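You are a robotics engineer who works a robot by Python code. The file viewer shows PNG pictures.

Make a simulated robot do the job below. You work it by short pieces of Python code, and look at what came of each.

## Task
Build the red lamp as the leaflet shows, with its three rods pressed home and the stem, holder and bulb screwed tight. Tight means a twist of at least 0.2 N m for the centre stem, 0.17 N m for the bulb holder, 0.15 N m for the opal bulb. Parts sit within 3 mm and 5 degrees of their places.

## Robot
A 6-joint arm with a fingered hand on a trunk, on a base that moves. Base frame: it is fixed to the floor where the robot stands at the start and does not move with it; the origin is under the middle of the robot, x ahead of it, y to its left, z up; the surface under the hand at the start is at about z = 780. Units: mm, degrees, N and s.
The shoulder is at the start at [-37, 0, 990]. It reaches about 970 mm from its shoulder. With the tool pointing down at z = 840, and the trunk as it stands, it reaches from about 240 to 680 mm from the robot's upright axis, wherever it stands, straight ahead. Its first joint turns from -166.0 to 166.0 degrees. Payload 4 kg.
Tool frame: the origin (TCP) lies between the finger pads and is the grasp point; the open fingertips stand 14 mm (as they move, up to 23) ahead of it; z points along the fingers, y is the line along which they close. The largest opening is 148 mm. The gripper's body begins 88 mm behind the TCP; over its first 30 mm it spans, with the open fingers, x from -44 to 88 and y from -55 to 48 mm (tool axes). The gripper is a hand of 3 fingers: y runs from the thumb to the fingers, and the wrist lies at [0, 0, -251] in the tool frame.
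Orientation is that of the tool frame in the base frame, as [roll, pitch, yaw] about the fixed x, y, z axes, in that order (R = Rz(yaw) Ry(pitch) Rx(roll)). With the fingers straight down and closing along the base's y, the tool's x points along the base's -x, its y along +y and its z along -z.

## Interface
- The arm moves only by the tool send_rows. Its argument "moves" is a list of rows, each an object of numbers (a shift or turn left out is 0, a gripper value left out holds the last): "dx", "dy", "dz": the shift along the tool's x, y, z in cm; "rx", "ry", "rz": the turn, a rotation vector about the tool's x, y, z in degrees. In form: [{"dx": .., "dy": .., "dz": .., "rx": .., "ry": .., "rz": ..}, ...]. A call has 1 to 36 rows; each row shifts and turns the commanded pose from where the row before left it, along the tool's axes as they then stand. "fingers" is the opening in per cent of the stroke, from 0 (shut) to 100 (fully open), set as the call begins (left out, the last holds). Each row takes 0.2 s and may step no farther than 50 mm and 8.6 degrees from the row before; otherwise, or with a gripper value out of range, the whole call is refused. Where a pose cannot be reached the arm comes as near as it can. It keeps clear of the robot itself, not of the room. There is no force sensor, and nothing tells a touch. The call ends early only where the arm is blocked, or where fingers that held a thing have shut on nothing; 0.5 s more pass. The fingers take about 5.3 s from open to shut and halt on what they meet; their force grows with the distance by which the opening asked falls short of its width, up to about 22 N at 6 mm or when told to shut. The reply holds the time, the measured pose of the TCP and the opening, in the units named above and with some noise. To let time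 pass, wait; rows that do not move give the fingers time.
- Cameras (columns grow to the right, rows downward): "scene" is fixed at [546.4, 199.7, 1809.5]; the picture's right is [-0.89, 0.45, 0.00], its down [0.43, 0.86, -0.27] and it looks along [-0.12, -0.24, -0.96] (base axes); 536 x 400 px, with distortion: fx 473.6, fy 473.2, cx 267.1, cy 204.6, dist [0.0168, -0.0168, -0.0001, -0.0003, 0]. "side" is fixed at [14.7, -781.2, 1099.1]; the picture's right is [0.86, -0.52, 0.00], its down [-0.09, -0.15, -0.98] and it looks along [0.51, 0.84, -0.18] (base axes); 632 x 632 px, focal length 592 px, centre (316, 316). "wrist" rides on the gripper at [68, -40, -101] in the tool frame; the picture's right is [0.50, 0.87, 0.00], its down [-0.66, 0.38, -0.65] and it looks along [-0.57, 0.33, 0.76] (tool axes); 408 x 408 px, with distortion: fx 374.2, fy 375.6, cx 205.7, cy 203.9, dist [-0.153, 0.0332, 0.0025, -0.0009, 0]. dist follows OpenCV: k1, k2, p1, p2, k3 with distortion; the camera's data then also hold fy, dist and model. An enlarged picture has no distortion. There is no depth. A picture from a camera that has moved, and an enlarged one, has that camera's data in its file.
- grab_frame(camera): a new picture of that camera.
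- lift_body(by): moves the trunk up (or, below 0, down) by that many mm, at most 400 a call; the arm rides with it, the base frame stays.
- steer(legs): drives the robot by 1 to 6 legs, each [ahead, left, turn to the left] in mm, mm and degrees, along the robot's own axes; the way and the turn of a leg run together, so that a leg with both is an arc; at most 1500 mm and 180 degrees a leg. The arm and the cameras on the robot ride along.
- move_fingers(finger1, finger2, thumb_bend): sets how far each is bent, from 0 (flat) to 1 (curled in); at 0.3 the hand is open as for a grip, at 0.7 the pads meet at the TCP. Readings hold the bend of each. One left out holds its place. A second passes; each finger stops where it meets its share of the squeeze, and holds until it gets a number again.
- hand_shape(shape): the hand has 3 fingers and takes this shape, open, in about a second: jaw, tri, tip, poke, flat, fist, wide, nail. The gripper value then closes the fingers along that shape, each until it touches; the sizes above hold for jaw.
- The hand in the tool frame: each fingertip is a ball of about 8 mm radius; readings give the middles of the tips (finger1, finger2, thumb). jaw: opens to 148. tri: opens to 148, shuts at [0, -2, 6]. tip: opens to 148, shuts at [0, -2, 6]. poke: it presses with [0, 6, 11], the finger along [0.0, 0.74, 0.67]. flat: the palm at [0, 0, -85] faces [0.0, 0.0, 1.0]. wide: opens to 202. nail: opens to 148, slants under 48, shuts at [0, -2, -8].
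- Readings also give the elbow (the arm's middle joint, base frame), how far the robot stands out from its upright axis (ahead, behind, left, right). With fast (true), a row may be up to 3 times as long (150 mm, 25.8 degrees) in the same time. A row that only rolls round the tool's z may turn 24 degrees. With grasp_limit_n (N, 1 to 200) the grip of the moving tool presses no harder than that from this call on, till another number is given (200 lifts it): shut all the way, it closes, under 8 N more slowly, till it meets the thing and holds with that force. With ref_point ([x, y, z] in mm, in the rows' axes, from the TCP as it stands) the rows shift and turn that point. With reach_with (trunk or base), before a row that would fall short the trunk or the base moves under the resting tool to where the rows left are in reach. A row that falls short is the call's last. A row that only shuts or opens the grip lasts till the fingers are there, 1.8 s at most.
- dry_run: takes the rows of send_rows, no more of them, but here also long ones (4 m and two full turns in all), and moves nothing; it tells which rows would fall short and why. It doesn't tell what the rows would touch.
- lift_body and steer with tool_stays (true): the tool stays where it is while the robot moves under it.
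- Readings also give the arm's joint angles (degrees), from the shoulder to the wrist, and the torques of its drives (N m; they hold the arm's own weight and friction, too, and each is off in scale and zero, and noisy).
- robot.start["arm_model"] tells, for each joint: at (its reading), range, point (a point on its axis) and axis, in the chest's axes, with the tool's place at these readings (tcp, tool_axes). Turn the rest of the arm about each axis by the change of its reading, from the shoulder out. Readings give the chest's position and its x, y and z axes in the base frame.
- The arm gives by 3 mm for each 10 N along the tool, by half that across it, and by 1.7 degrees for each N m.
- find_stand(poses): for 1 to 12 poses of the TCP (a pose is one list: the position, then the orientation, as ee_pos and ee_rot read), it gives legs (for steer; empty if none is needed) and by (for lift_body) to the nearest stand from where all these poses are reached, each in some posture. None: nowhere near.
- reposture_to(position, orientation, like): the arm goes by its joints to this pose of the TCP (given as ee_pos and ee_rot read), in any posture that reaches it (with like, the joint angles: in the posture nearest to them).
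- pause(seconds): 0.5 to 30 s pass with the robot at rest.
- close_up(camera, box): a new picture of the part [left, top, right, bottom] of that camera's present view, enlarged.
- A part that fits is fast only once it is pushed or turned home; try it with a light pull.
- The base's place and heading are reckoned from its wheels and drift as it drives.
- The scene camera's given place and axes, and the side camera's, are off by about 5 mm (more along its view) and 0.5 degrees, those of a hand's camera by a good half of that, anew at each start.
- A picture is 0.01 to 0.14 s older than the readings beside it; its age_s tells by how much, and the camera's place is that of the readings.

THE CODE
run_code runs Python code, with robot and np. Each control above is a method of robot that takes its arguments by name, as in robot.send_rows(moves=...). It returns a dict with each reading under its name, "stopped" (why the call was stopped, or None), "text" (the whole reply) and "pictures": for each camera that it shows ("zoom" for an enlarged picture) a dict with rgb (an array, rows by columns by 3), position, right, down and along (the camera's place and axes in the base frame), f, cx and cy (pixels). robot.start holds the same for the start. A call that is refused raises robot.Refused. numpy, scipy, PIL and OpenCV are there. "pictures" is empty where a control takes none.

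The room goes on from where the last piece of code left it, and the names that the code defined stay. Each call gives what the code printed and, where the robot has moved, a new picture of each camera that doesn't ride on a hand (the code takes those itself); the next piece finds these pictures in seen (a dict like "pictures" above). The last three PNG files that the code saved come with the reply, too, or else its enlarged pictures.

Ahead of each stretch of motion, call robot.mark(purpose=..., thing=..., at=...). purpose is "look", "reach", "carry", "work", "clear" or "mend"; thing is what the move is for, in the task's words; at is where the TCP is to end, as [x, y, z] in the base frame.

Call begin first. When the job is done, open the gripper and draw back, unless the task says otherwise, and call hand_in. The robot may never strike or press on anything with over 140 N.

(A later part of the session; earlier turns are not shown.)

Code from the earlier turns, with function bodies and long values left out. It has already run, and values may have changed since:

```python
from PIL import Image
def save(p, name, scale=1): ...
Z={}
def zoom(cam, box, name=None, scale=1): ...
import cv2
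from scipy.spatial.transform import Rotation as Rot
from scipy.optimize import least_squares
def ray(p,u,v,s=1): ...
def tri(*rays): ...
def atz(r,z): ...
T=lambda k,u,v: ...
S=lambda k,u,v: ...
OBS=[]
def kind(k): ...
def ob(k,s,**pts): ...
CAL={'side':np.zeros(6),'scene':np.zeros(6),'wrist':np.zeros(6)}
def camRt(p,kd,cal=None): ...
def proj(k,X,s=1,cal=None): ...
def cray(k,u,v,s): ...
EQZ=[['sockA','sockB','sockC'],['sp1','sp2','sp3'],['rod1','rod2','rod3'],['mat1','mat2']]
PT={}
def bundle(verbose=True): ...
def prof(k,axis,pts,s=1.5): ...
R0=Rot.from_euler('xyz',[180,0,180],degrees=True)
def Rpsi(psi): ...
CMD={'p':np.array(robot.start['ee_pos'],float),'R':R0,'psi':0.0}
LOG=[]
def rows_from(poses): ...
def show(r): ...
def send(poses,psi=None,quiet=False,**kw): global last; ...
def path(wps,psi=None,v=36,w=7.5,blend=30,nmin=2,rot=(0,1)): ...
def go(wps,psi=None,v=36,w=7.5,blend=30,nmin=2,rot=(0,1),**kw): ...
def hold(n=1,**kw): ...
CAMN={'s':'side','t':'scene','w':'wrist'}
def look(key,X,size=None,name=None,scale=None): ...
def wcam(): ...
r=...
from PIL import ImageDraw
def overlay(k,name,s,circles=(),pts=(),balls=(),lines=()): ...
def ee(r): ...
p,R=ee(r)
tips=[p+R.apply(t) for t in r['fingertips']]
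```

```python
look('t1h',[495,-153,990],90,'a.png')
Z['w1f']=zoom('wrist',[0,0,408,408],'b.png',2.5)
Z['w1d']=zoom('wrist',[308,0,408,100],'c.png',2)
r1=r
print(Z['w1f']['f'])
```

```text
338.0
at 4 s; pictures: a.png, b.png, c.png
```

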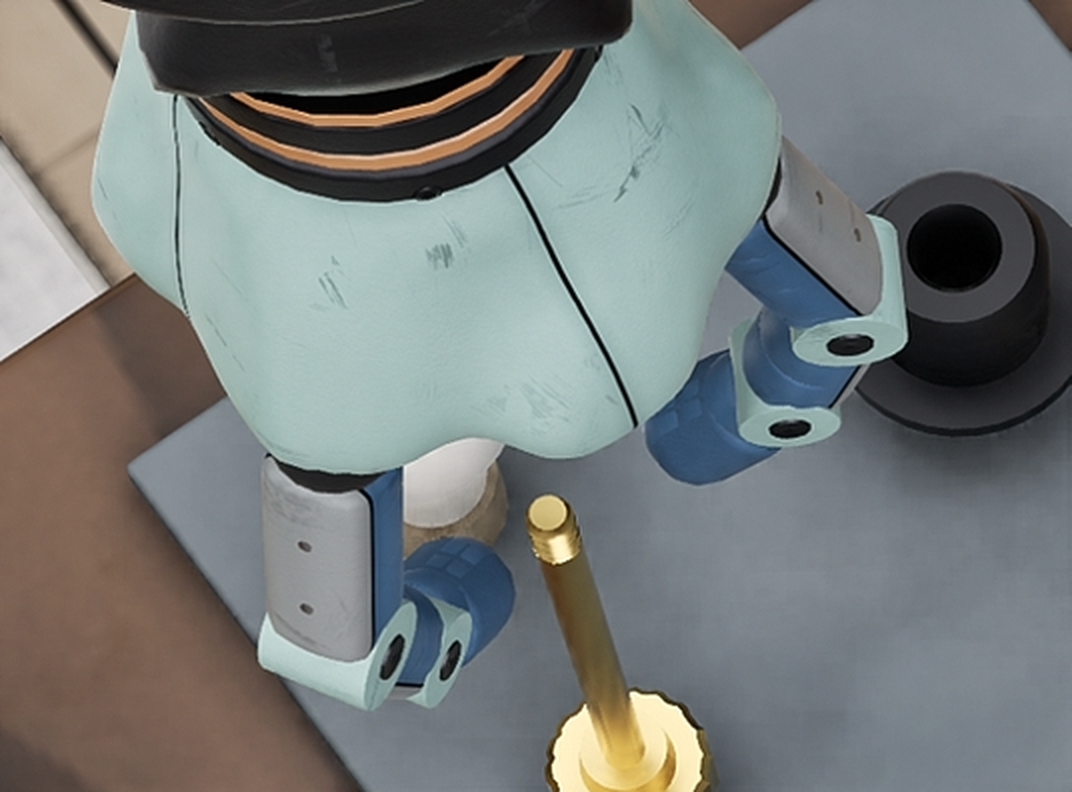

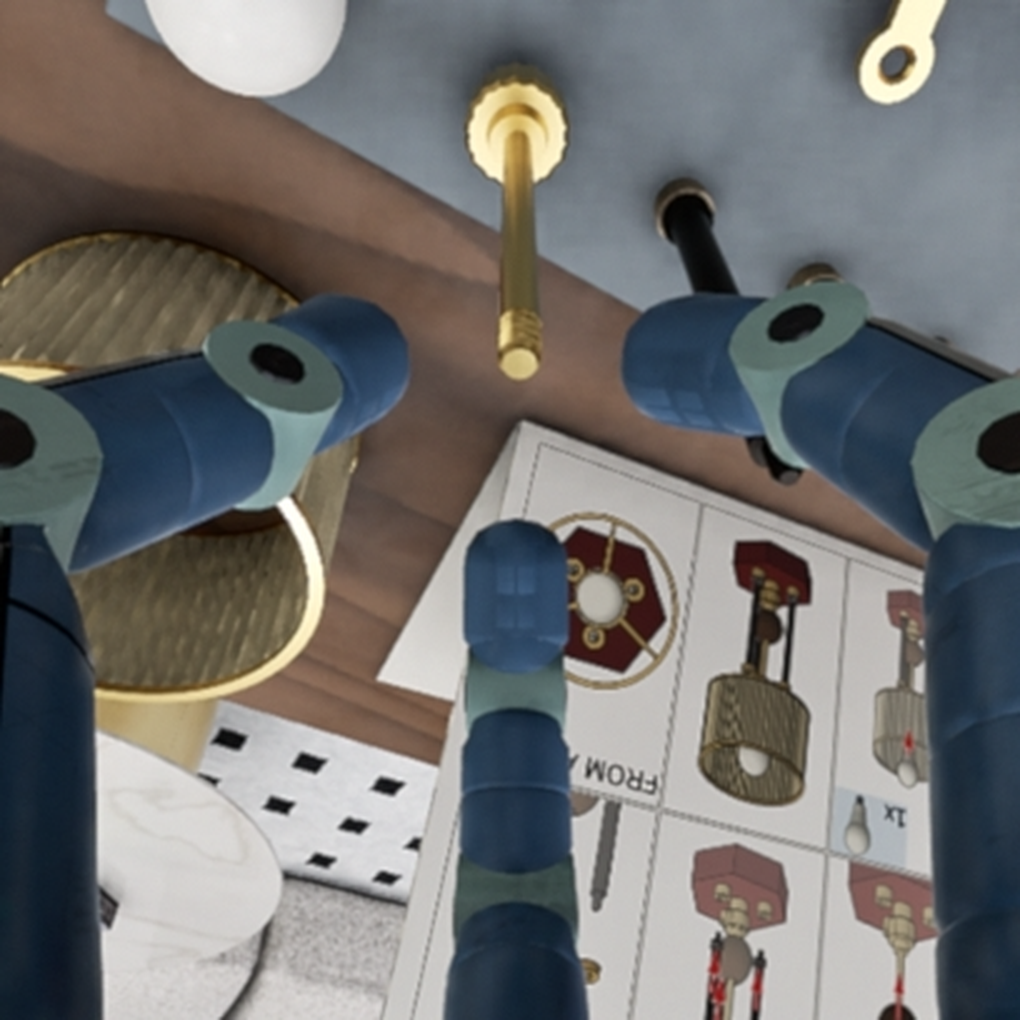

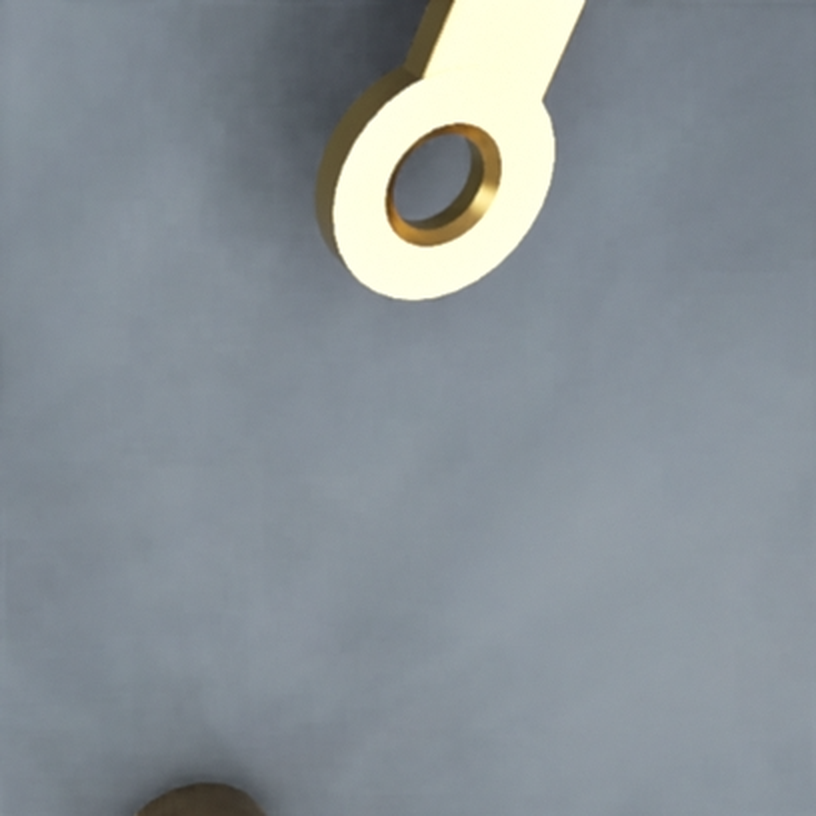

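```python
def Rcam(p):
    R=np.array([p['right'],p['down'],p['along']],float).T;U,_,Vt=np.linalg.svd(R);return U@Vt
M0R=R0.as_matrix().T@Rcam(Z['w0a']); M0t=np.array([68.6,-39.7,-102.4])
def tool_from_cam(p):
    R=Rcam(p)@M0R.T; return np.array(p['position'])-R@M0t,R
ST={};STK={}
def station(i,r,w=None):
    w=w or wcam();p,R=ee(r);pc,Rc=tool_from_cam(w)
    ST[i]={'ee':p,'cam':pc,'p':0.35*p+0.65*pc,'R':Rc,'d':np.zeros(6),'cmd':CMD['p'].copy(),'psi':CMD['psi']}
    print('station',i,'ee-cmd',p-CMD['p'],'cam-cmd',pc-CMD['p'],'rot err',(Rot.from_matrix(Rc)*CMD['R'].inv()).as_rotvec(degrees=True))
station(0,robot.start,Z['w0a']);ST[0]['cmd']=np.array(robot.start['ee_pos']);ST[0]['psi']=0;station(1,r1)
import re
def stof(k):
    m=re.match(r'[wst](\d+)',k);return int(m.group(1)) if m else 0
def rv(x): return cv2.Rodrigues(np.radians(np.asarray(x,float)))[0]
def toolpose(i,d=None):
    s=ST[i];d=s['d'] if d is None else d;return s['p']+d[:3],rv(d[3:])@s['R']
FIX={'side':(Rcam(Z['s_base']),np.array(Z['s_base']['position'])),'scene':(Rcam(Z['t_base']),np.array(Z['t_base']['position']))}
def camk(k,cal=None,tp=None):
    cal=cal or CAL;kd=kind(k);c=cal[kd]
    if kd=='wrist':
        p,R=tp[stof(k)] if tp else toolpose(stof(k));t=p+R@M0t;R=R@M0R
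    else: R,t=FIX[kd]
    return R@rv(c[3:]),t+R@c[:3]
def proj(k,X,s=1,cam=None):
    p=Z[k];R,t=cam or camk(k);q=(np.asarray(X,float)-t)@R
    return np.stack([(q[...,0]/q[...,2]*p['f']+p['cx']+0.5)*s-0.5,(q[...,1]/q[...,2]*p['f']+p['cy']+0.5)*s-0.5],-1)
def cray(k,u,v,s):
    p=Z[k];R,t=camk(k);u=(u+0.5)/s-0.5; v=(v+0.5)/s-0.5
    d=R@np.array([(u-p['cx'])/p['f'],(v-p['cy'])/p['f'],1]);return t,d/np.linalg.norm(d)
AZ={'f1':30,'f2':150,'th':-90}
HOB=[]
def hob(k,s,tag,**pts):
    for n,(u,v) in pts.items(): HOB.append((k,n[:2],tag+n[2:],u,v,s))
hob('s_hand',1.5,'o100',f1m=(181,502),f1d=(118,688),thm=(739,487),thd=(786,683))
hob('t_hand',2,'o100',f1m=(830,327),f1d=(887,406),f2m=(327,555),f2d=(310,671))
hob('s1h',1.5,'o25',f1m=(141,338),f1d=(214,557),thm=(733,353),thd=(627,541),f2m=(617,298),f2d=(593,509))
hob('t1h',2,'o25',f1m=(851,345),f1d=(790,429),f2m=(394,656),f2d=(452,662))
hob('w1a',2,'o25',thd=(90,423),f1d=(762,371))
ob('w1d',2,sp3=(444,185))
HP={}
def bundle(verbose=True,showpts=None):
    names=sorted({o[1] for o in OBS});hn=sorted({h[2] for h in HOB});sts=sorted({stof(o[0]) for o in OBS if o[0][0]=='w'}|{stof(h[0]) for h in HOB})
    for n in names:
        if n not in PT:
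            rs=[cray(k,u,v,s) for k,m,u,v,s in OBS if m==n];PT[n]=tri(*rs)[0] if len(rs)>1 else atz(rs[0],850)
    kinds=['side','scene','wrist'];keys={o[0] for o in OBS+HOB}
    def unpack(x):
        i=18;cal={k:x[6*j:6*j+6] for j,k in enumerate(kinds)}
        P={n:x[i+3*j:i+3*j+3] for j,n in enumerate(names)};i+=3*len(names)
        H={n:x[i+3*j:i+3*j+3] for j,n in enumerate(hn)};i+=3*len(hn)
        D={n:x[i+6*j:i+6*j+6] for j,n in enumerate(sts)};return cal,P,H,D
    def res(x):
        cal,P,H,D=unpack(x);tp={i:toolpose(i,D[i]) for i in sts};cams={k:camk(k,cal,tp) for k in keys};r=[]
        def add(k,X,u,v,s,sg): r.extend((proj(k,X,s,cams[k])-[u,v])/s/Z[k]['f']*np.linalg.norm(X-cams[k][1])/sg)
        for k,n,u,v,s in OBS: add(k,P[n],u,v,s,0.2)
        for k,f,n,u,v,s in HOB:
            p,R=tp[stof(k)];a=np.radians(AZ[f]);er=R@[np.cos(a),np.sin(a),0];et=R@[-np.sin(a),np.cos(a),0];h=H[n]
            add(k,p+er*h[0]+R[:,2]*h[2]+et*h[1]*np.sign((cams[k][1]-p)@et),u,v,s,0.2)
        p,R=tp[1]
        for f,(u,v) in dict(f1=(305,716),th=(615,731),f2=(515,681)).items():
            a=np.radians(AZ[f]);add('s1h',p+R@[26*np.cos(a),26*np.sin(a),14],u,v,1.5,np.array([5,0.5]))
        for k in kinds: r.extend(cal[k]/(np.array([4,4,7,.4,.4,.4])*(0.55 if k=='wrist' else 1)))
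        for i in sts: r.extend(D[i]/[.5,.5,.5,.1,.1,.1])
        for g in EQZ:
            zs=np.array([P[n][2] for n in g]); r.extend((zs-zs.mean())/0.1)
        return np.array(r)
    sol=least_squares(res,np.concatenate([CAL[k] for k in kinds]+[PT[n] for n in names]+[HP.get(n,np.array([50,10,-20.])) for n in hn]+[ST[i]['d'] for i in sts]),method='lm')
    cal,P,H,D=unpack(sol.x);CAL.update(cal);PT.update(P);HP.update(H)
    for i in sts: ST[i]['d']=D[i]
    if verbose:
        print('cost',sol.cost,cal);print(H)
        for i in sts: print('st',i,D[i],'true-cmd',toolpose(i)[0]-ST[i]['cmd'])
        for n in (showpts or names): print(n,P[n])
        rr=sol.fun[:2*len(OBS+HOB)].reshape(-1,2)*0.2
        for o,e in zip(OBS+HOB,rr):
            if np.abs(e).max()>0.35: print('  res',o[:3],e)
bundle()
p,R=toolpose(1);print('stem top in tool',R.T@(PT['stem']-p), 'base diff',PT['stem']-p)
```

```text
station 0 ee-cmd [-63.6 -19.5 107.9] cam-cmd [-63.1 -20.5 107.8] rot err [ -0.   0. -10.]
station 1 ee-cmd [ 1.3 -1.5 -0.8] cam-cmd [ 1.53 -1.62 -0.95] rot err [-0.02 -0.06 -0.28]
cost 584.1888253087961 {'side': array([-2.17,  3.05, 10.19,  0.46,  0.18,  0.14]), 'scene': array([-5.78,  0.37, 17.52,  0.59, -0.15,  0.24]), 'wrist': array([-2.24, -0.87,  3.14, -0.4 ,  0.04,  0.38])}
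{'o100d': array([ 77.14,   7.88, -16.93]), 'o100m': array([ 65.67,   8.77, -48.62]), 'o25d': array([ 40.54,   9.46, -12.67]), 'o25m': array([ 53.15,   9.01, -42.68])}
st 0 [ 0.63  0.14 -1.   -0.14  0.04 -0.03] true-cmd [ 0.95 -0.51 -1.07]
st 1 [-0.69 -0.14  1.14 -0.07  0.2   0.09] true-cmd [ 0.75 -1.72  0.25]
L1 [607.02 -33.12 838.03]
L2 [599.63  -6.3  838.23]
L3 [614.53 -17.04 859.33]
ball [364.18  -1.6  838.72]
holder [ 400.17 -211.84  843.51]
mat1 [304.11  32.19 793.86]
mat2 [498.18  66.36 793.99]
peg [385.94 -98.31 818.17]
rod1 [465.23  26.45 942.72]
rod2 [475.27 -32.3  942.65]
rod3 [485.26 -91.14 942.65]
sockA [365.87 127.8  832.06]
sockB [417.75 154.08 832.14]
sockC [368.93 185.77 832.15]
sp1 [356.59 -81.56 814.39]
sp2 [ 385.67 -132.27  814.36]
sp3 [414.83 -81.62 814.45]
stem [ 496.22 -154.86  950.78]
stud [384.11 155.76 832.97]
  res ('s_mid', 'mat2', 466) [-0.43  0.33]
  res ('t_stem', 'stem', 389) [-0.35 -0.51]
  res ('s_tops', 'stem', 876) [0.31 0.37]
  res ('w1b', 'stem', 409) [0.52 0.33]
  res ('s_hand', 'f1', 'o100m') [0.08 0.47]
  res ('s_hand', 'th', 'o100m') [ 0.09 -0.48]
  res ('s1h', 'f1', 'o25m') [-0.62 -0.24]
  res ('s1h', 'f1', 'o25d') [ 1.07 -1.78]
  res ('s1h', 'th', 'o25m') [-1.71  0.13]
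  res ('s1h', 'th', 'o25d') [2.24 3.05]
  res ('s1h', 'f2', 'o25m') [-1.08 -0.21]
  res ('s1h', 'f2', 'o25d') [-0.08 -1.41]
  res ('t1h', 'f1', 'o25d') [-0.88  0.85]
  res ('t1h', 'f2', 'o25m') [-0.22  0.68]
  res ('t1h', 'f2', 'o25d') [ 1.18 -0.71]
  res ('w1a', 'th', 'o25d') [-0.98 -2.42]
  res ('w1a', 'f1', 'o25d') [-0.06  2.15]
stem top in tool [-0.52 -0.18 29.47] base diff [  0.47  -0.14 -29.47]
at 4 s; pictures: none, as the robot has not moved
```

```python
HOB=[h for h in HOB if h[1]!='th']+[(h[0],h[1],'T'+h[2])+h[3:] for h in HOB if h[1]=='th' and h[2]=='o25d']
bundle()
p,R=toolpose(1);print('stem top in tool',R.T@(PT['stem']-p), 'base diff',PT['stem']-p)
tips=[p+R@[26*np.cos(np.radians(a)),26*np.sin(np.radians(a)),6] for a in AZ.values()]
overlay('w1a','a.png',2,balls=[(t,8) for t in tips],pts=tips+[p],lines=[(p,p+R@[0,0,160])],circles=[([*PT['stem'][:2],PT['stem'][2]-119.8],8.1)])
overlay('s1h','b.png',1.5,balls=[(t,8) for t in tips],pts=tips+[p],lines=[(p,p+R@[0,0,160])])
overlay('t1h','c.png',2,balls=[(t,8) for t in tips],pts=tips+[p],lines=[(p,p+R@[0,0,160])])
```

```text
cost 15.179234195658909 {'side': array([-0.5 ,  0.32, -2.32,  0.17, -0.06,  0.13]), 'scene': array([-3.66, -1.93,  1.29,  0.24, -0.15,  0.07]), 'wrist': array([-0.33,  0.95,  3.25, -0.09, -0.  ,  0.02])}
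{'To25d': array([ 36.88,   8.8 , -15.87]), 'o100d': array([ 78.54,   8.37, -17.46]), 'o100m': array([ 66.94,   9.07, -49.83]), 'o25d': array([ 42.44,   8.75, -11.25]), 'o25m': array([ 53.85,   9.44, -43.31])}
st 0 [ 0.04 -0.06  0.05 -0.    0.   -0.07] true-cmd [ 0.36 -0.71 -0.01]
st 1 [-0.06  0.12 -0.05  0.    0.13  0.08] true-cmd [ 1.39 -1.45 -0.95]
L1 [609.33 -28.83 833.19]
L2 [601.63  -1.69 833.36]
L3 [616.85 -12.45 854.83]
ball [362.26   2.35 834.31]
holder [ 399.84 -211.16  839.91]
mat1 [300.82  37.06 788.48]
mat2 [497.96  71.34 788.56]
peg [384.8  -95.88 813.65]
rod1 [464.77  30.71 940.5 ]
rod2 [475.23 -28.88 940.5 ]
rod3 [485.64 -88.47 940.58]
sockA [363.29 134.46 826.98]
sockB [416.1  161.42 827.  ]
sockC [366.17 193.63 827.01]
sp1 [354.85 -78.71 809.79]
sp2 [ 384.72 -130.22  809.78]
sp3 [414.23 -78.87 809.79]
stem [ 497.02 -152.97  949.3 ]
stud [381.78 163.03 827.87]
stem top in tool [-0.92  1.35 29.75] base diff [  0.64   1.48 -29.75]
at 4 s; pictures: a.png, b.png, c.png
```

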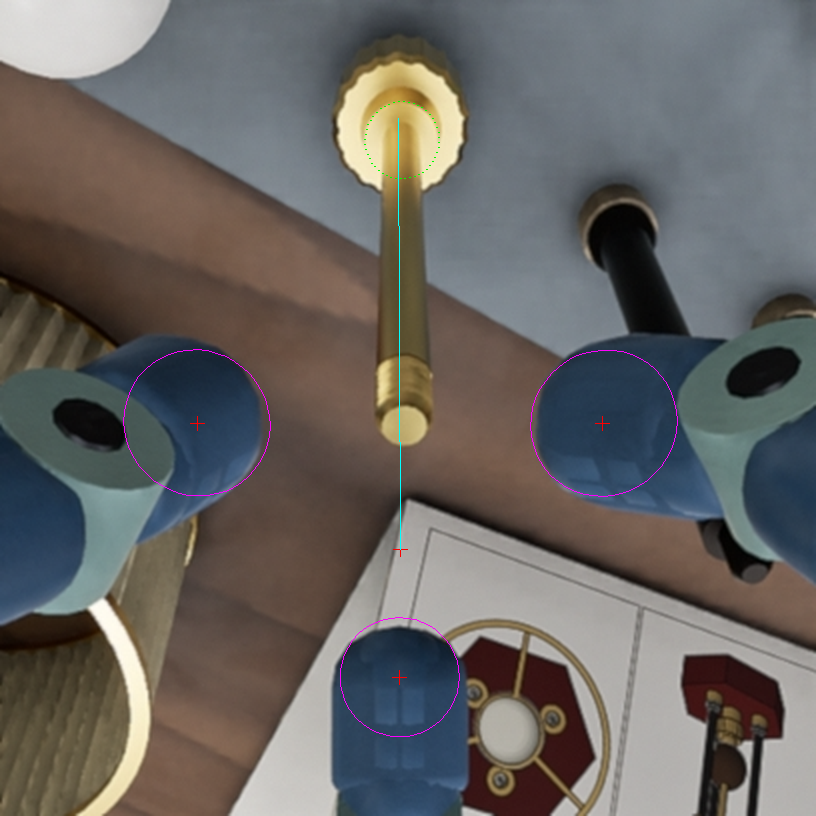

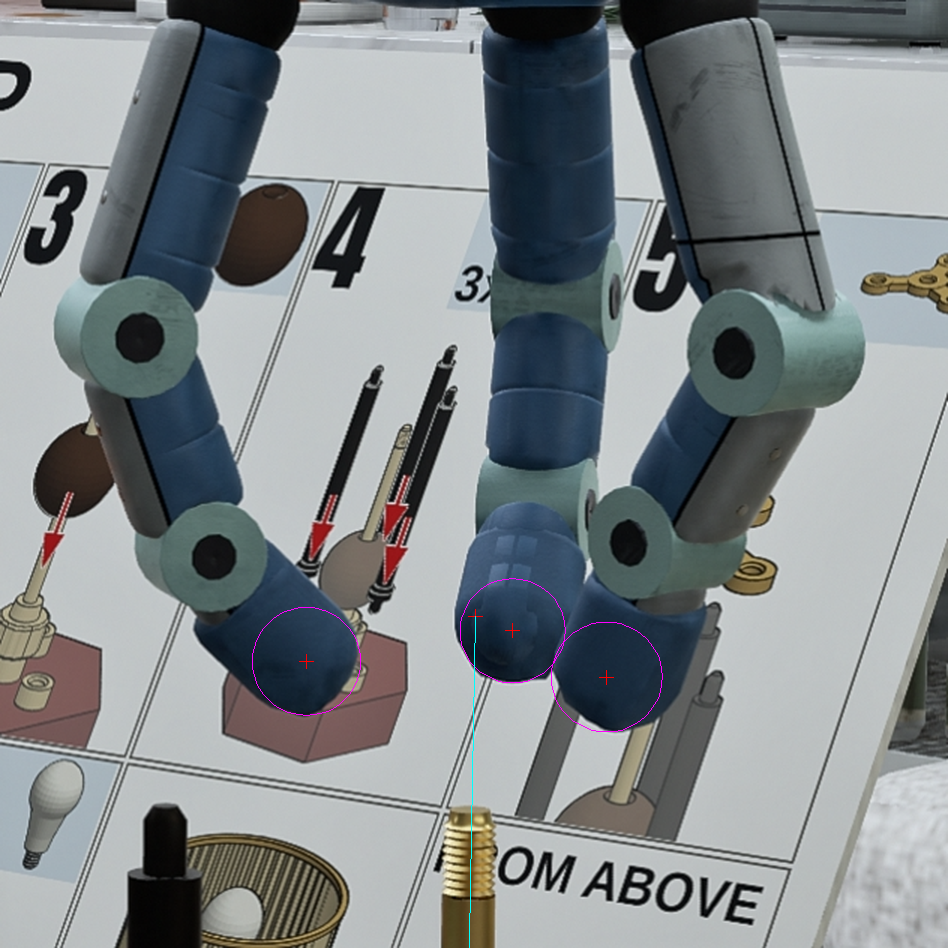

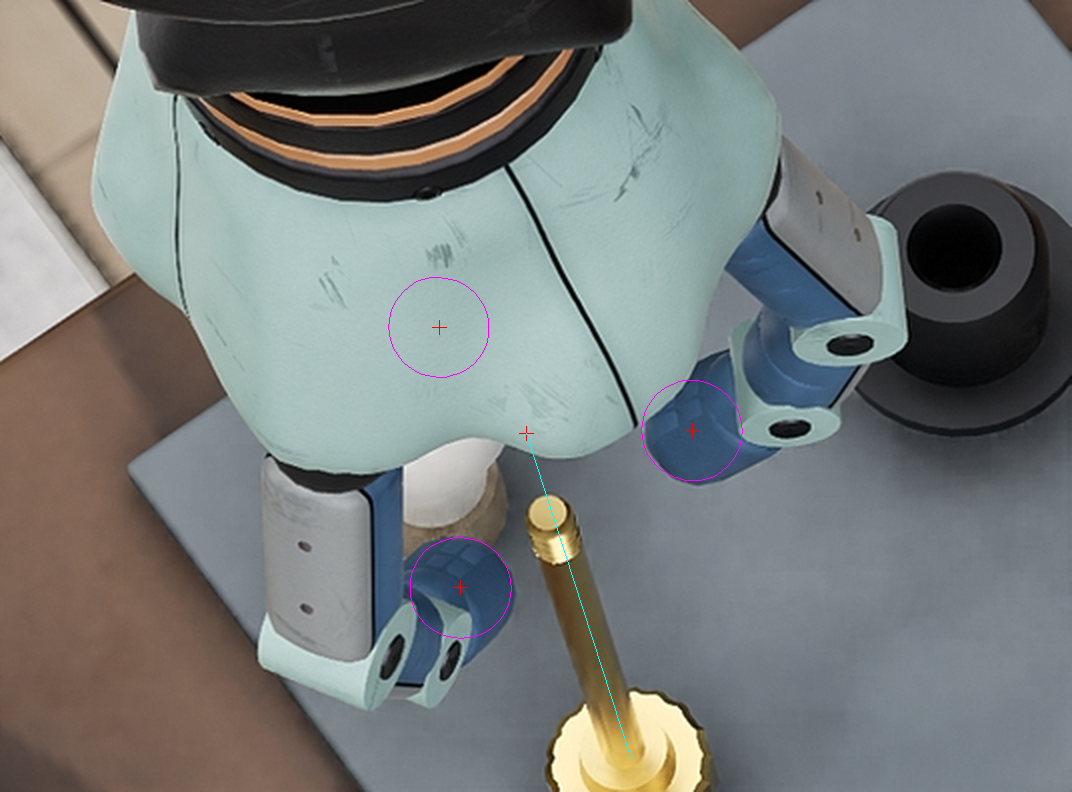

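```python
OFF=np.array([1.4,-1.5,-1.0])
robot.mark(purpose='reach',thing='centre stem',at=[497,-153,885])
r=go([np.array([497.0,-153.0,885])-OFF],nmin=6,fingers=13)
station(2,r)
r=hold(1,fingers=0); print(r['fingertips'],r['bend'])
station(3,r)
look('w3a',[497,-153,850],200,'a.png'); look('s3a',[497,-153,870],125,'b.png')
```

```text
t 5.8 stop None cmd [ 495.6 -151.5  886. ] 10 pos [496.5, -152.5, 885.5] rot [-179.9, -0.1, -170.1] open 18.0 j [17.1, 22.6, 0.0, 87.1, 3.8, 59.3, -118.5] tq [0.89, -19.59, -0.34, -7.84, 0.06, -0.16, -0.01]
station 2 ee-cmd [ 0.9 -1.  -0.5] cam-cmd [ 1.54 -0.98 -1.7 ] rot err [-0.14  0.07 -0.22]
t 7.2 stop None cmd [ 495.6 -151.5  886. ] 10 pos [496.9, -152.7, 885.5] rot [-179.9, -0.1, -170.2] open 4.5 j [17.1, 22.6, 0.0, 87.1, 3.8, 59.4, -118.5] tq [1.1, -21.35, -0.58, -7.82, 0.01, 0.02, 0.03]
[[6.8, 5.3, 4.7], [-6.6, 3.7, 4.8], [-0.6, -9.5, 5.3]] [0.7, 0.7, 0.68]
station 3 ee-cmd [ 1.3 -1.2 -0.5] cam-cmd [ 1.72 -1.07 -1.7 ] rot err [-0.14  0.08 -0.22]
at 7 s; pictures: scene, side, a.png, b.png
```

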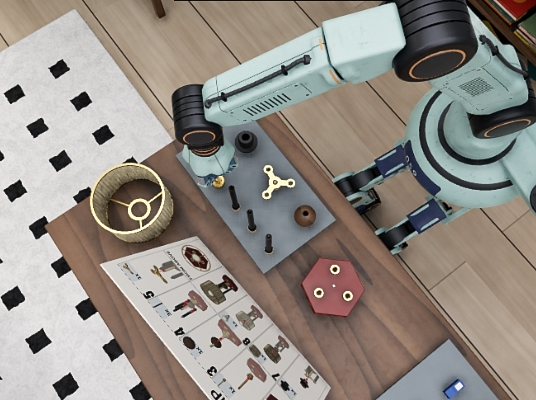

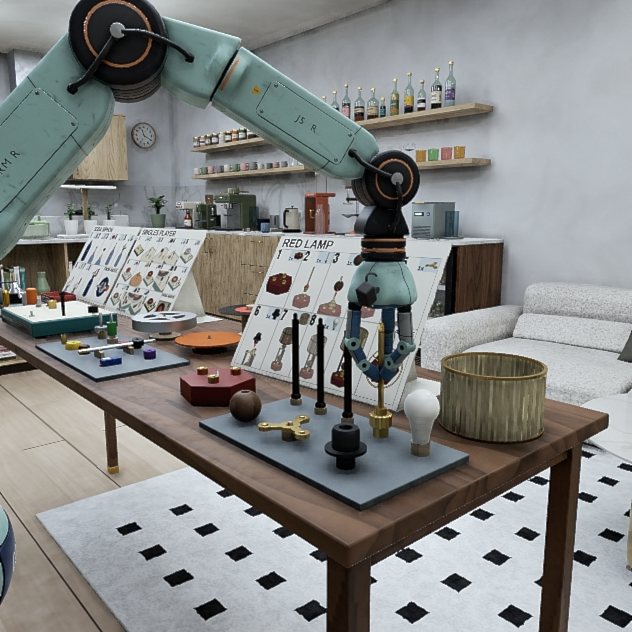

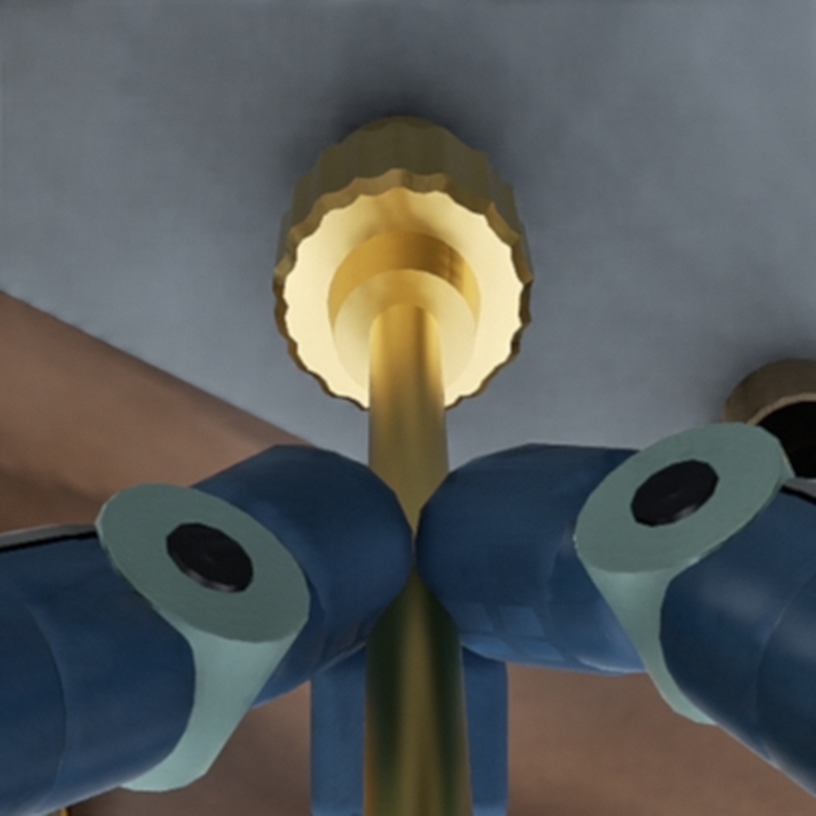

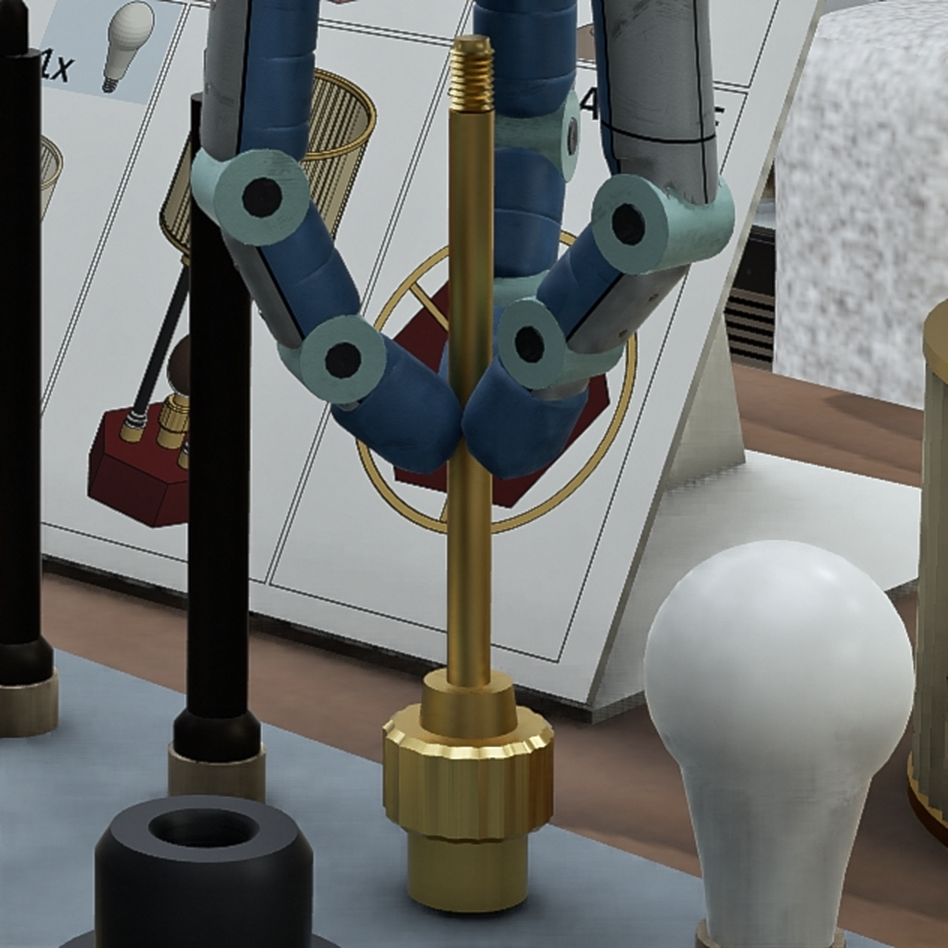

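```python
AM=robot.start['arm_model']
def fk(q,r=None):
    r=r or last;R=np.eye(3);t=np.zeros(3)
    for i in range(7):
        ax=np.array(AM['axis'][i]);
        if not ax.any(): continue
        Ri=rv(ax/np.linalg.norm(ax)*(q[i]-AM['at'][i]));pt=np.array(AM['point'][i]);t=t+R@(pt-Ri@pt);R=R@Ri
    C=np.array(r['chest axes']).T
    return np.array(r['chest position'])+C@(R@AM['tcp']+t),C@R@np.array(AM['tool_axes']).T
def ik(p,psi):
    q0=np.array(last['joint angles'],float);q0[6]-=psi-CMD['psi'];Rt=Rpsi(psi).as_matrix()
    def f(q):
        a,R=fk(q);return np.r_[a-p,Rot.from_matrix(R@Rt.T).as_rotvec()*300,q[2]]
    s=least_squares(f,q0);return s.x,round(s.cost,2)
def wrench(r,ref=None):
    q=np.array(r['joint angles'],float);p,R=fk(q,r);J=[]
    for i in [0,1,3,4,5,6]:
        q2=q.copy();q2[i]+=0.01;p2,R2=fk(q2,r);J.append(np.r_[(p2-p)/1000,Rot.from_matrix(R2@R.T).as_rotvec()]/np.radians(0.01))
    tq=(np.array(r['joint torques'])-np.array(ref['joint torques']))[[0,1,3,4,5,6]]
    return np.linalg.solve(np.array(J),tq)
print(ik([382,163,934],90), ik([382,163,1100],90), ik([382,163,1200],90),ik([680,-183,860],0))
robot.mark(purpose='carry',thing='centre stem',at=[382,163,924])
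r=go([CMD['p']+[0,0,100],[425,-120,990],[382,130,975],np.array([381.8,163,934])-OFF],psi=90,rot=(0.22,1),blend=35)
station(4,r); print(r['fingertips'])
look('w4a',[382,163,850],190,'a.png'); look('s4a',[382,163,860],105,'b.png');look('s4b',[382,163,950],105,'c.png')
```

```text
(array([ -23.72,    5.08,   -0.  ,  106.97,   -5.47,   57.48, -153.75]), np.float64(0.0)) (array([ -25.76,   -0.69,    0.  ,   86.55,   -5.01,   83.74, -154.14]), np.float64(0.0)) (array([ -27.15,    1.88,   -0.  ,   66.5 ,   -5.34,  101.28, -154.36]), np.float64(0.0)) (array([  15.1 ,   63.62,    0.  ,   12.07,    3.01,   90.73, -104.64]), np.float64(196.31))
t 8.6 stop stopped in row 6: the held thing left the tool; the commanded pose is now the measured one cmd [380.4 164.5 935. ] 90 pos [486.0, -150.6, 976.6] rot [-179.7, 0.2, -168.1] open 0.0 j [17.8, 16.2, 0.0, 82.0, 3.6, 70.6, -120.4] tq [1.49, -17.54, -0.4, -8.53, 0.02, 0.06, 0.0]
time: 8.6
ee_pos: [486.0, -150.6, 976.6]
ee_rot: [-179.7, 0.2, -168.1]
opening: 0.0
shape: jaw
bend: [0.69, 0.71, 0.7]
fingertips: [[6.6, 3.9, 6.7], [-5.3, 2.7, 5.9], [-0.4, -7.7, 7.2]]
joint angles: [17.8, 16.2, 0.0, 82.0, 3.6, 70.6, -120.4]
joint torques: [1.49, -17.54, -0.4, -8.53, 0.02, 0.06, 0.0]
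elbow: [162.1, -42.9, 1303.4]
joints allow a turn about the tool's z of: [290.0, -50.0]
trunk travel left (down, up): [-139.0, 178.0]
robot x, y, heading: [-1.0, -0.7, -0.1]
stands out: [538.0, 317.0, 356.0, 260.0]
chest position: [-66.9, 0.1, 995.5]
chest axes: [[0.9799, 0.0, -0.1996], [0.0, 1.0, -0.0002], [0.1996, 0.0002, 0.9799]]
stopped in row 6: the held thing left the tool; the commanded pose is now the measured one
station 4 ee-cmd [ 105.6 -315.1   41.6] cam-cmd [ 106.24 -314.16   41.06] rot err [ -0.    -0.29 -78.24]
[[6.6, 3.9, 6.7], [-5.3, 2.7, 5.9], [-0.4, -7.7, 7.2]]
at 9 s; pictures: scene, side, a.png, b.png, c.png
```

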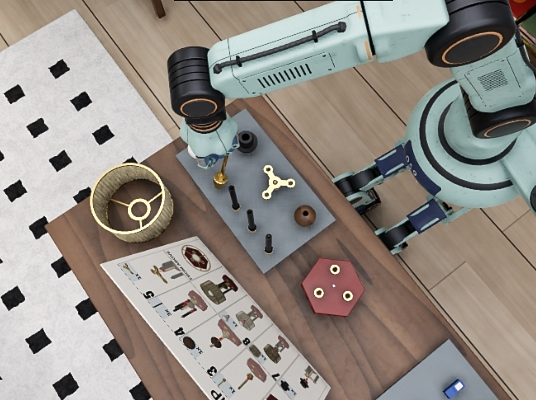

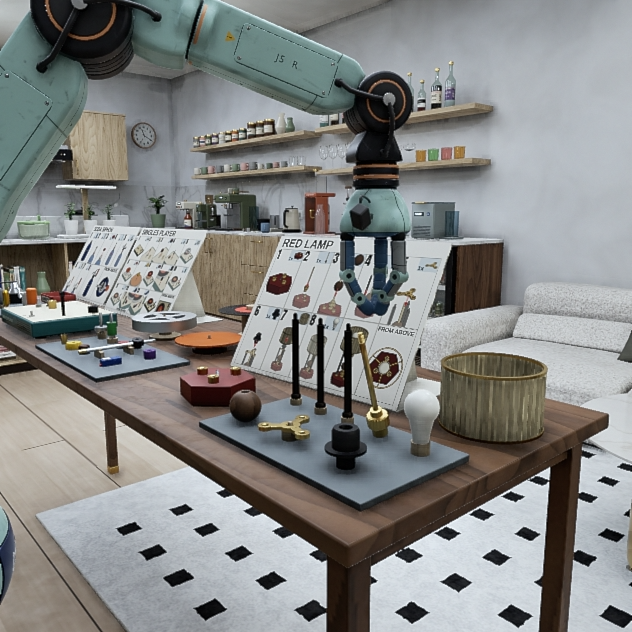

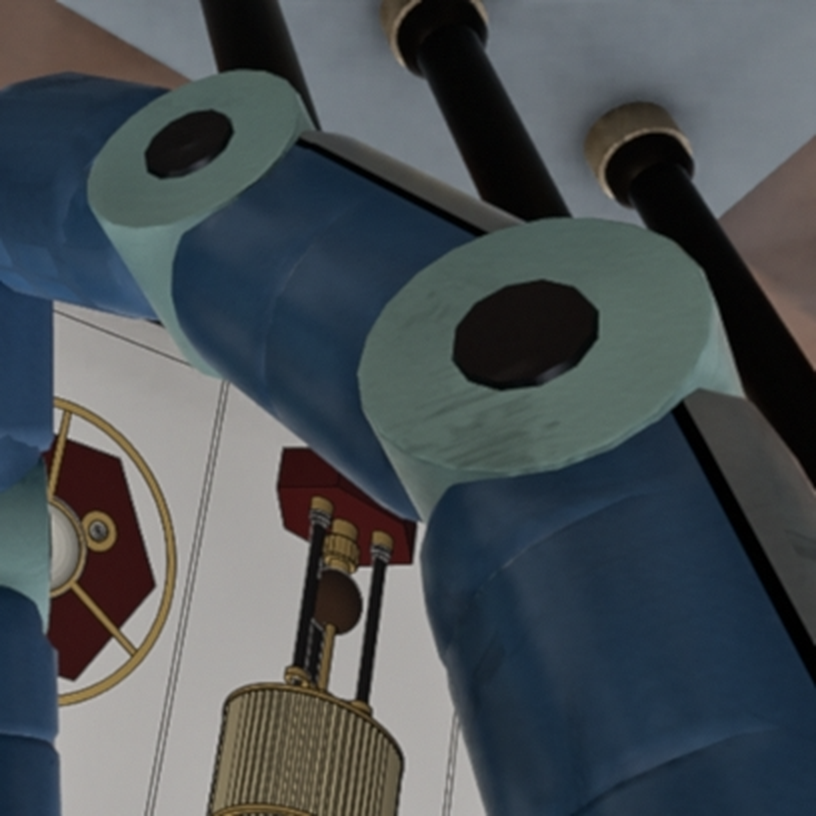

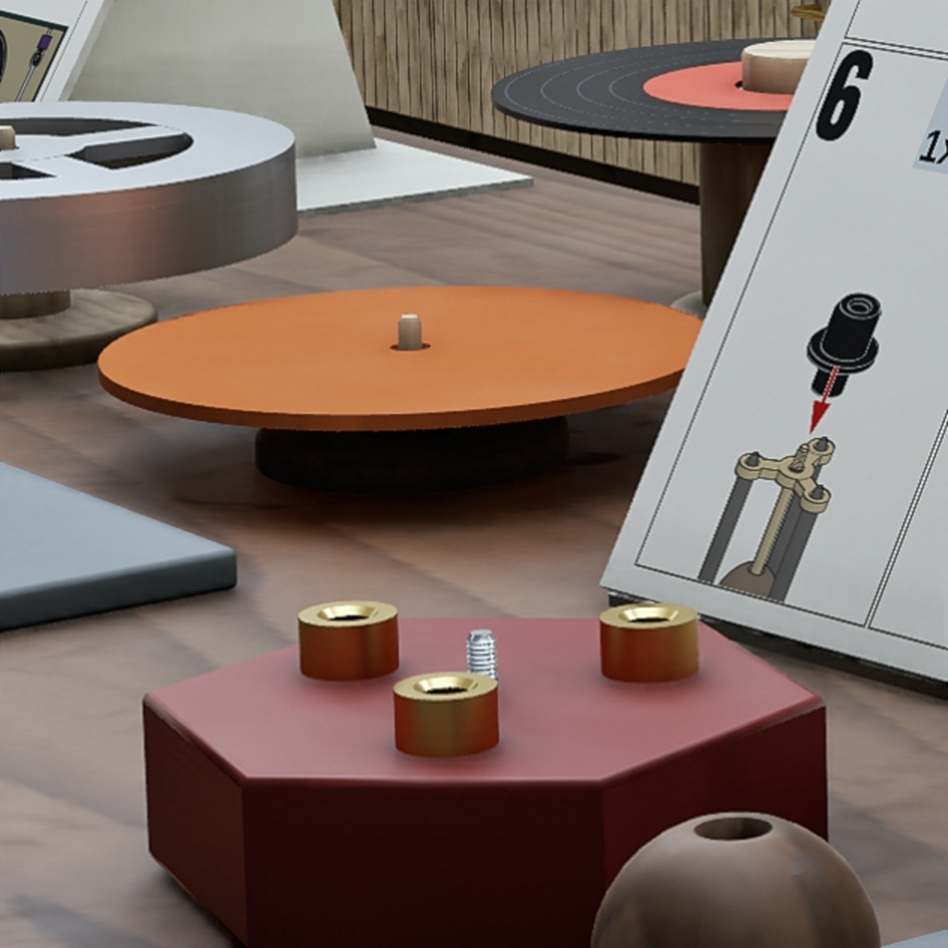

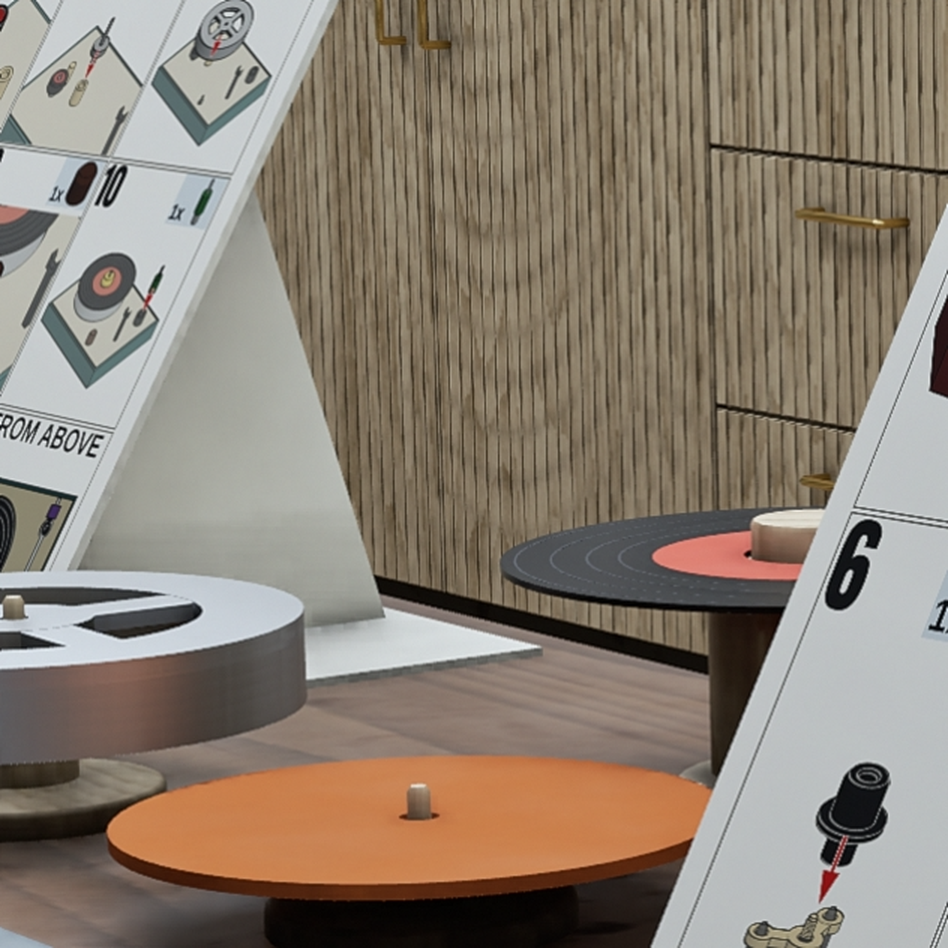

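```python
def resync(r):
    p,R=ee(r);pc,Rc=tool_from_cam(wcam())
    CMD['p']=0.5*(p+pc);CMD['R']=Rot.from_matrix(Rc);y=(CMD['R']*R0.inv()).as_rotvec(degrees=True)[2]
    print('resync',CMD['p'],y);return y
CMD['psi']=resync(r)
a=robot.grab_frame(camera='side');print(a['text']);save(a['pictures']['side'],'a.png',1.5)
look('t4a',[450,-150,800],150,'b.png');save(wcam(),'c.png',2)
```

```text
resync [ 486.32 -150.13  976.33] 11.758310255199323
taken
at 9 s; pictures: a.png, b.png, c.png
```

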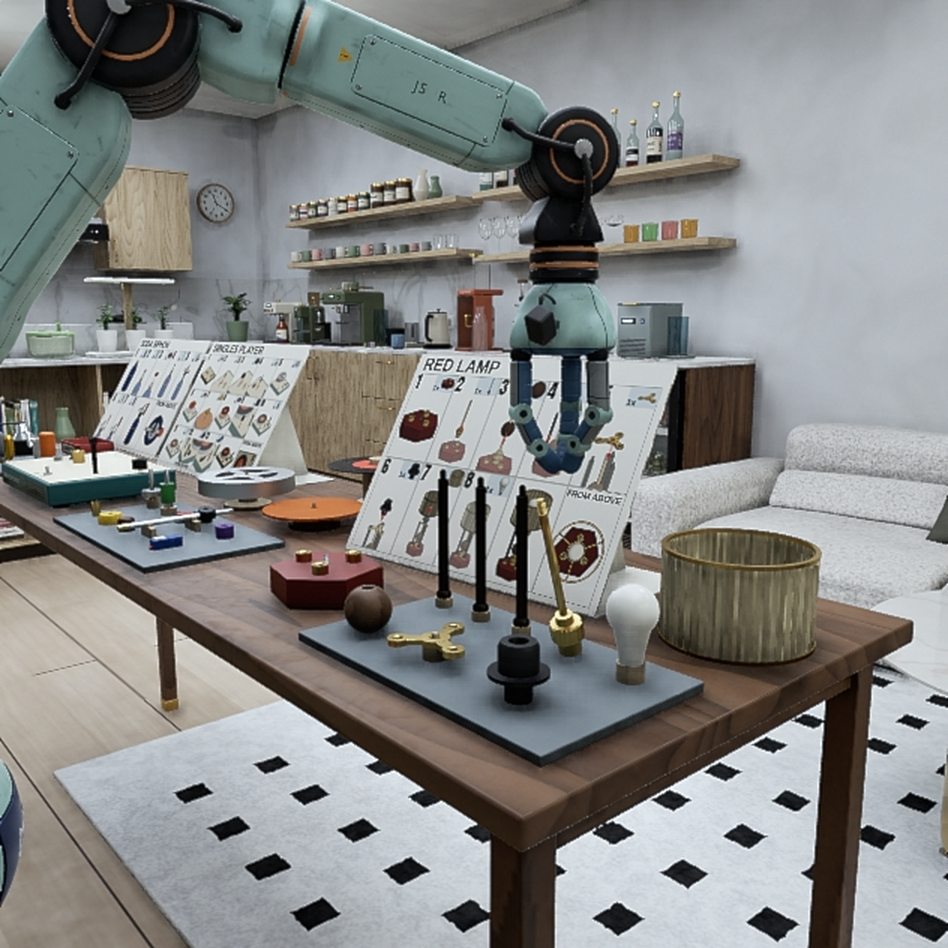

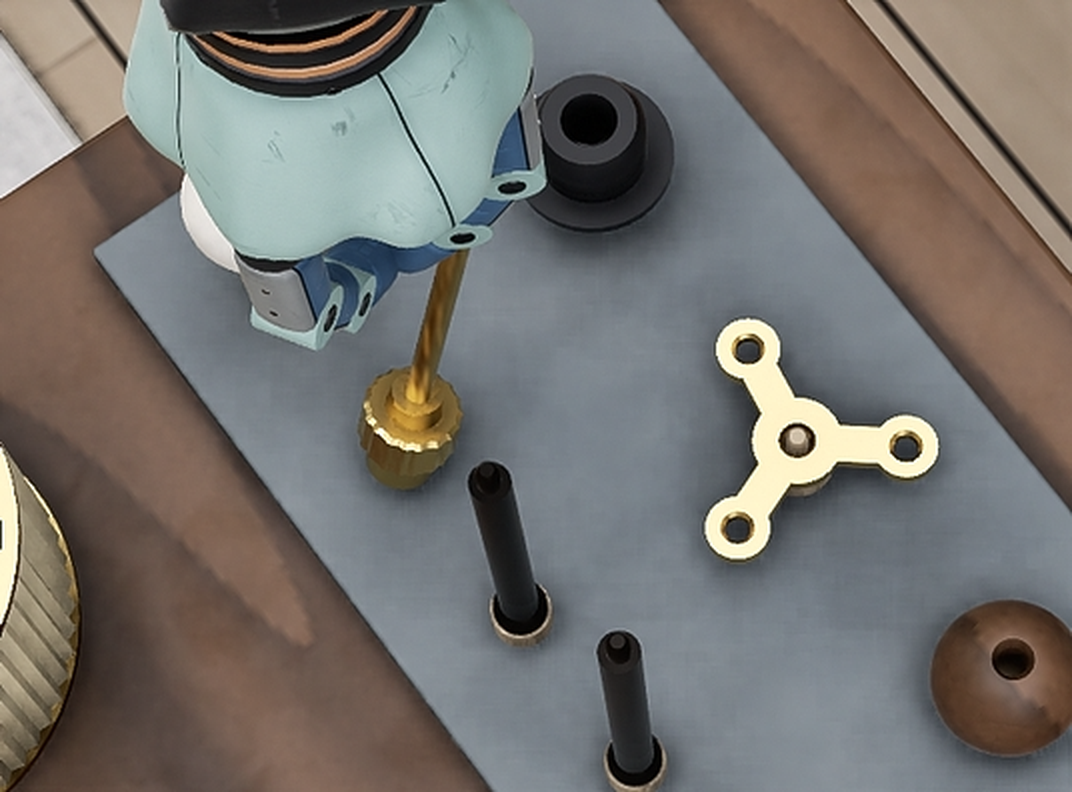

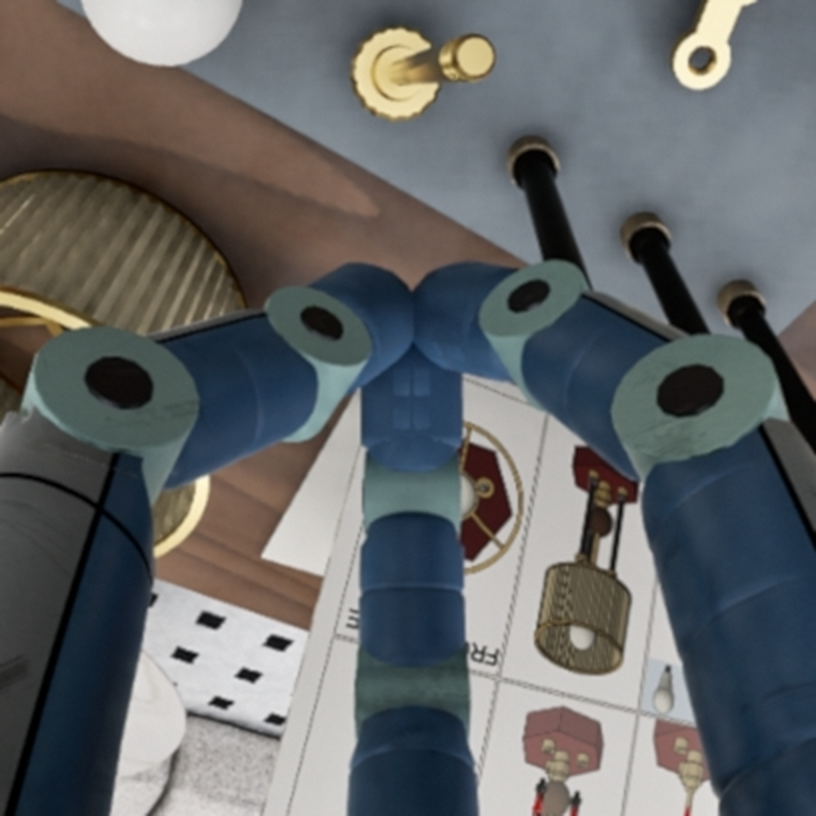

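```python
import time
ST[4]['cmd']=CMD['p'].copy();ST[4]['psi']=CMD['psi']
look('s4a',[495,-153,810],60,'a.png');look('s4b',[480,-153,865],125,'b.png');look('w4a',[470,-153,880],110,'c.png')
print(Z['s4a']['age_s'])
```

```text
0.037
at 9 s; pictures: a.png, b.png, c.png
```

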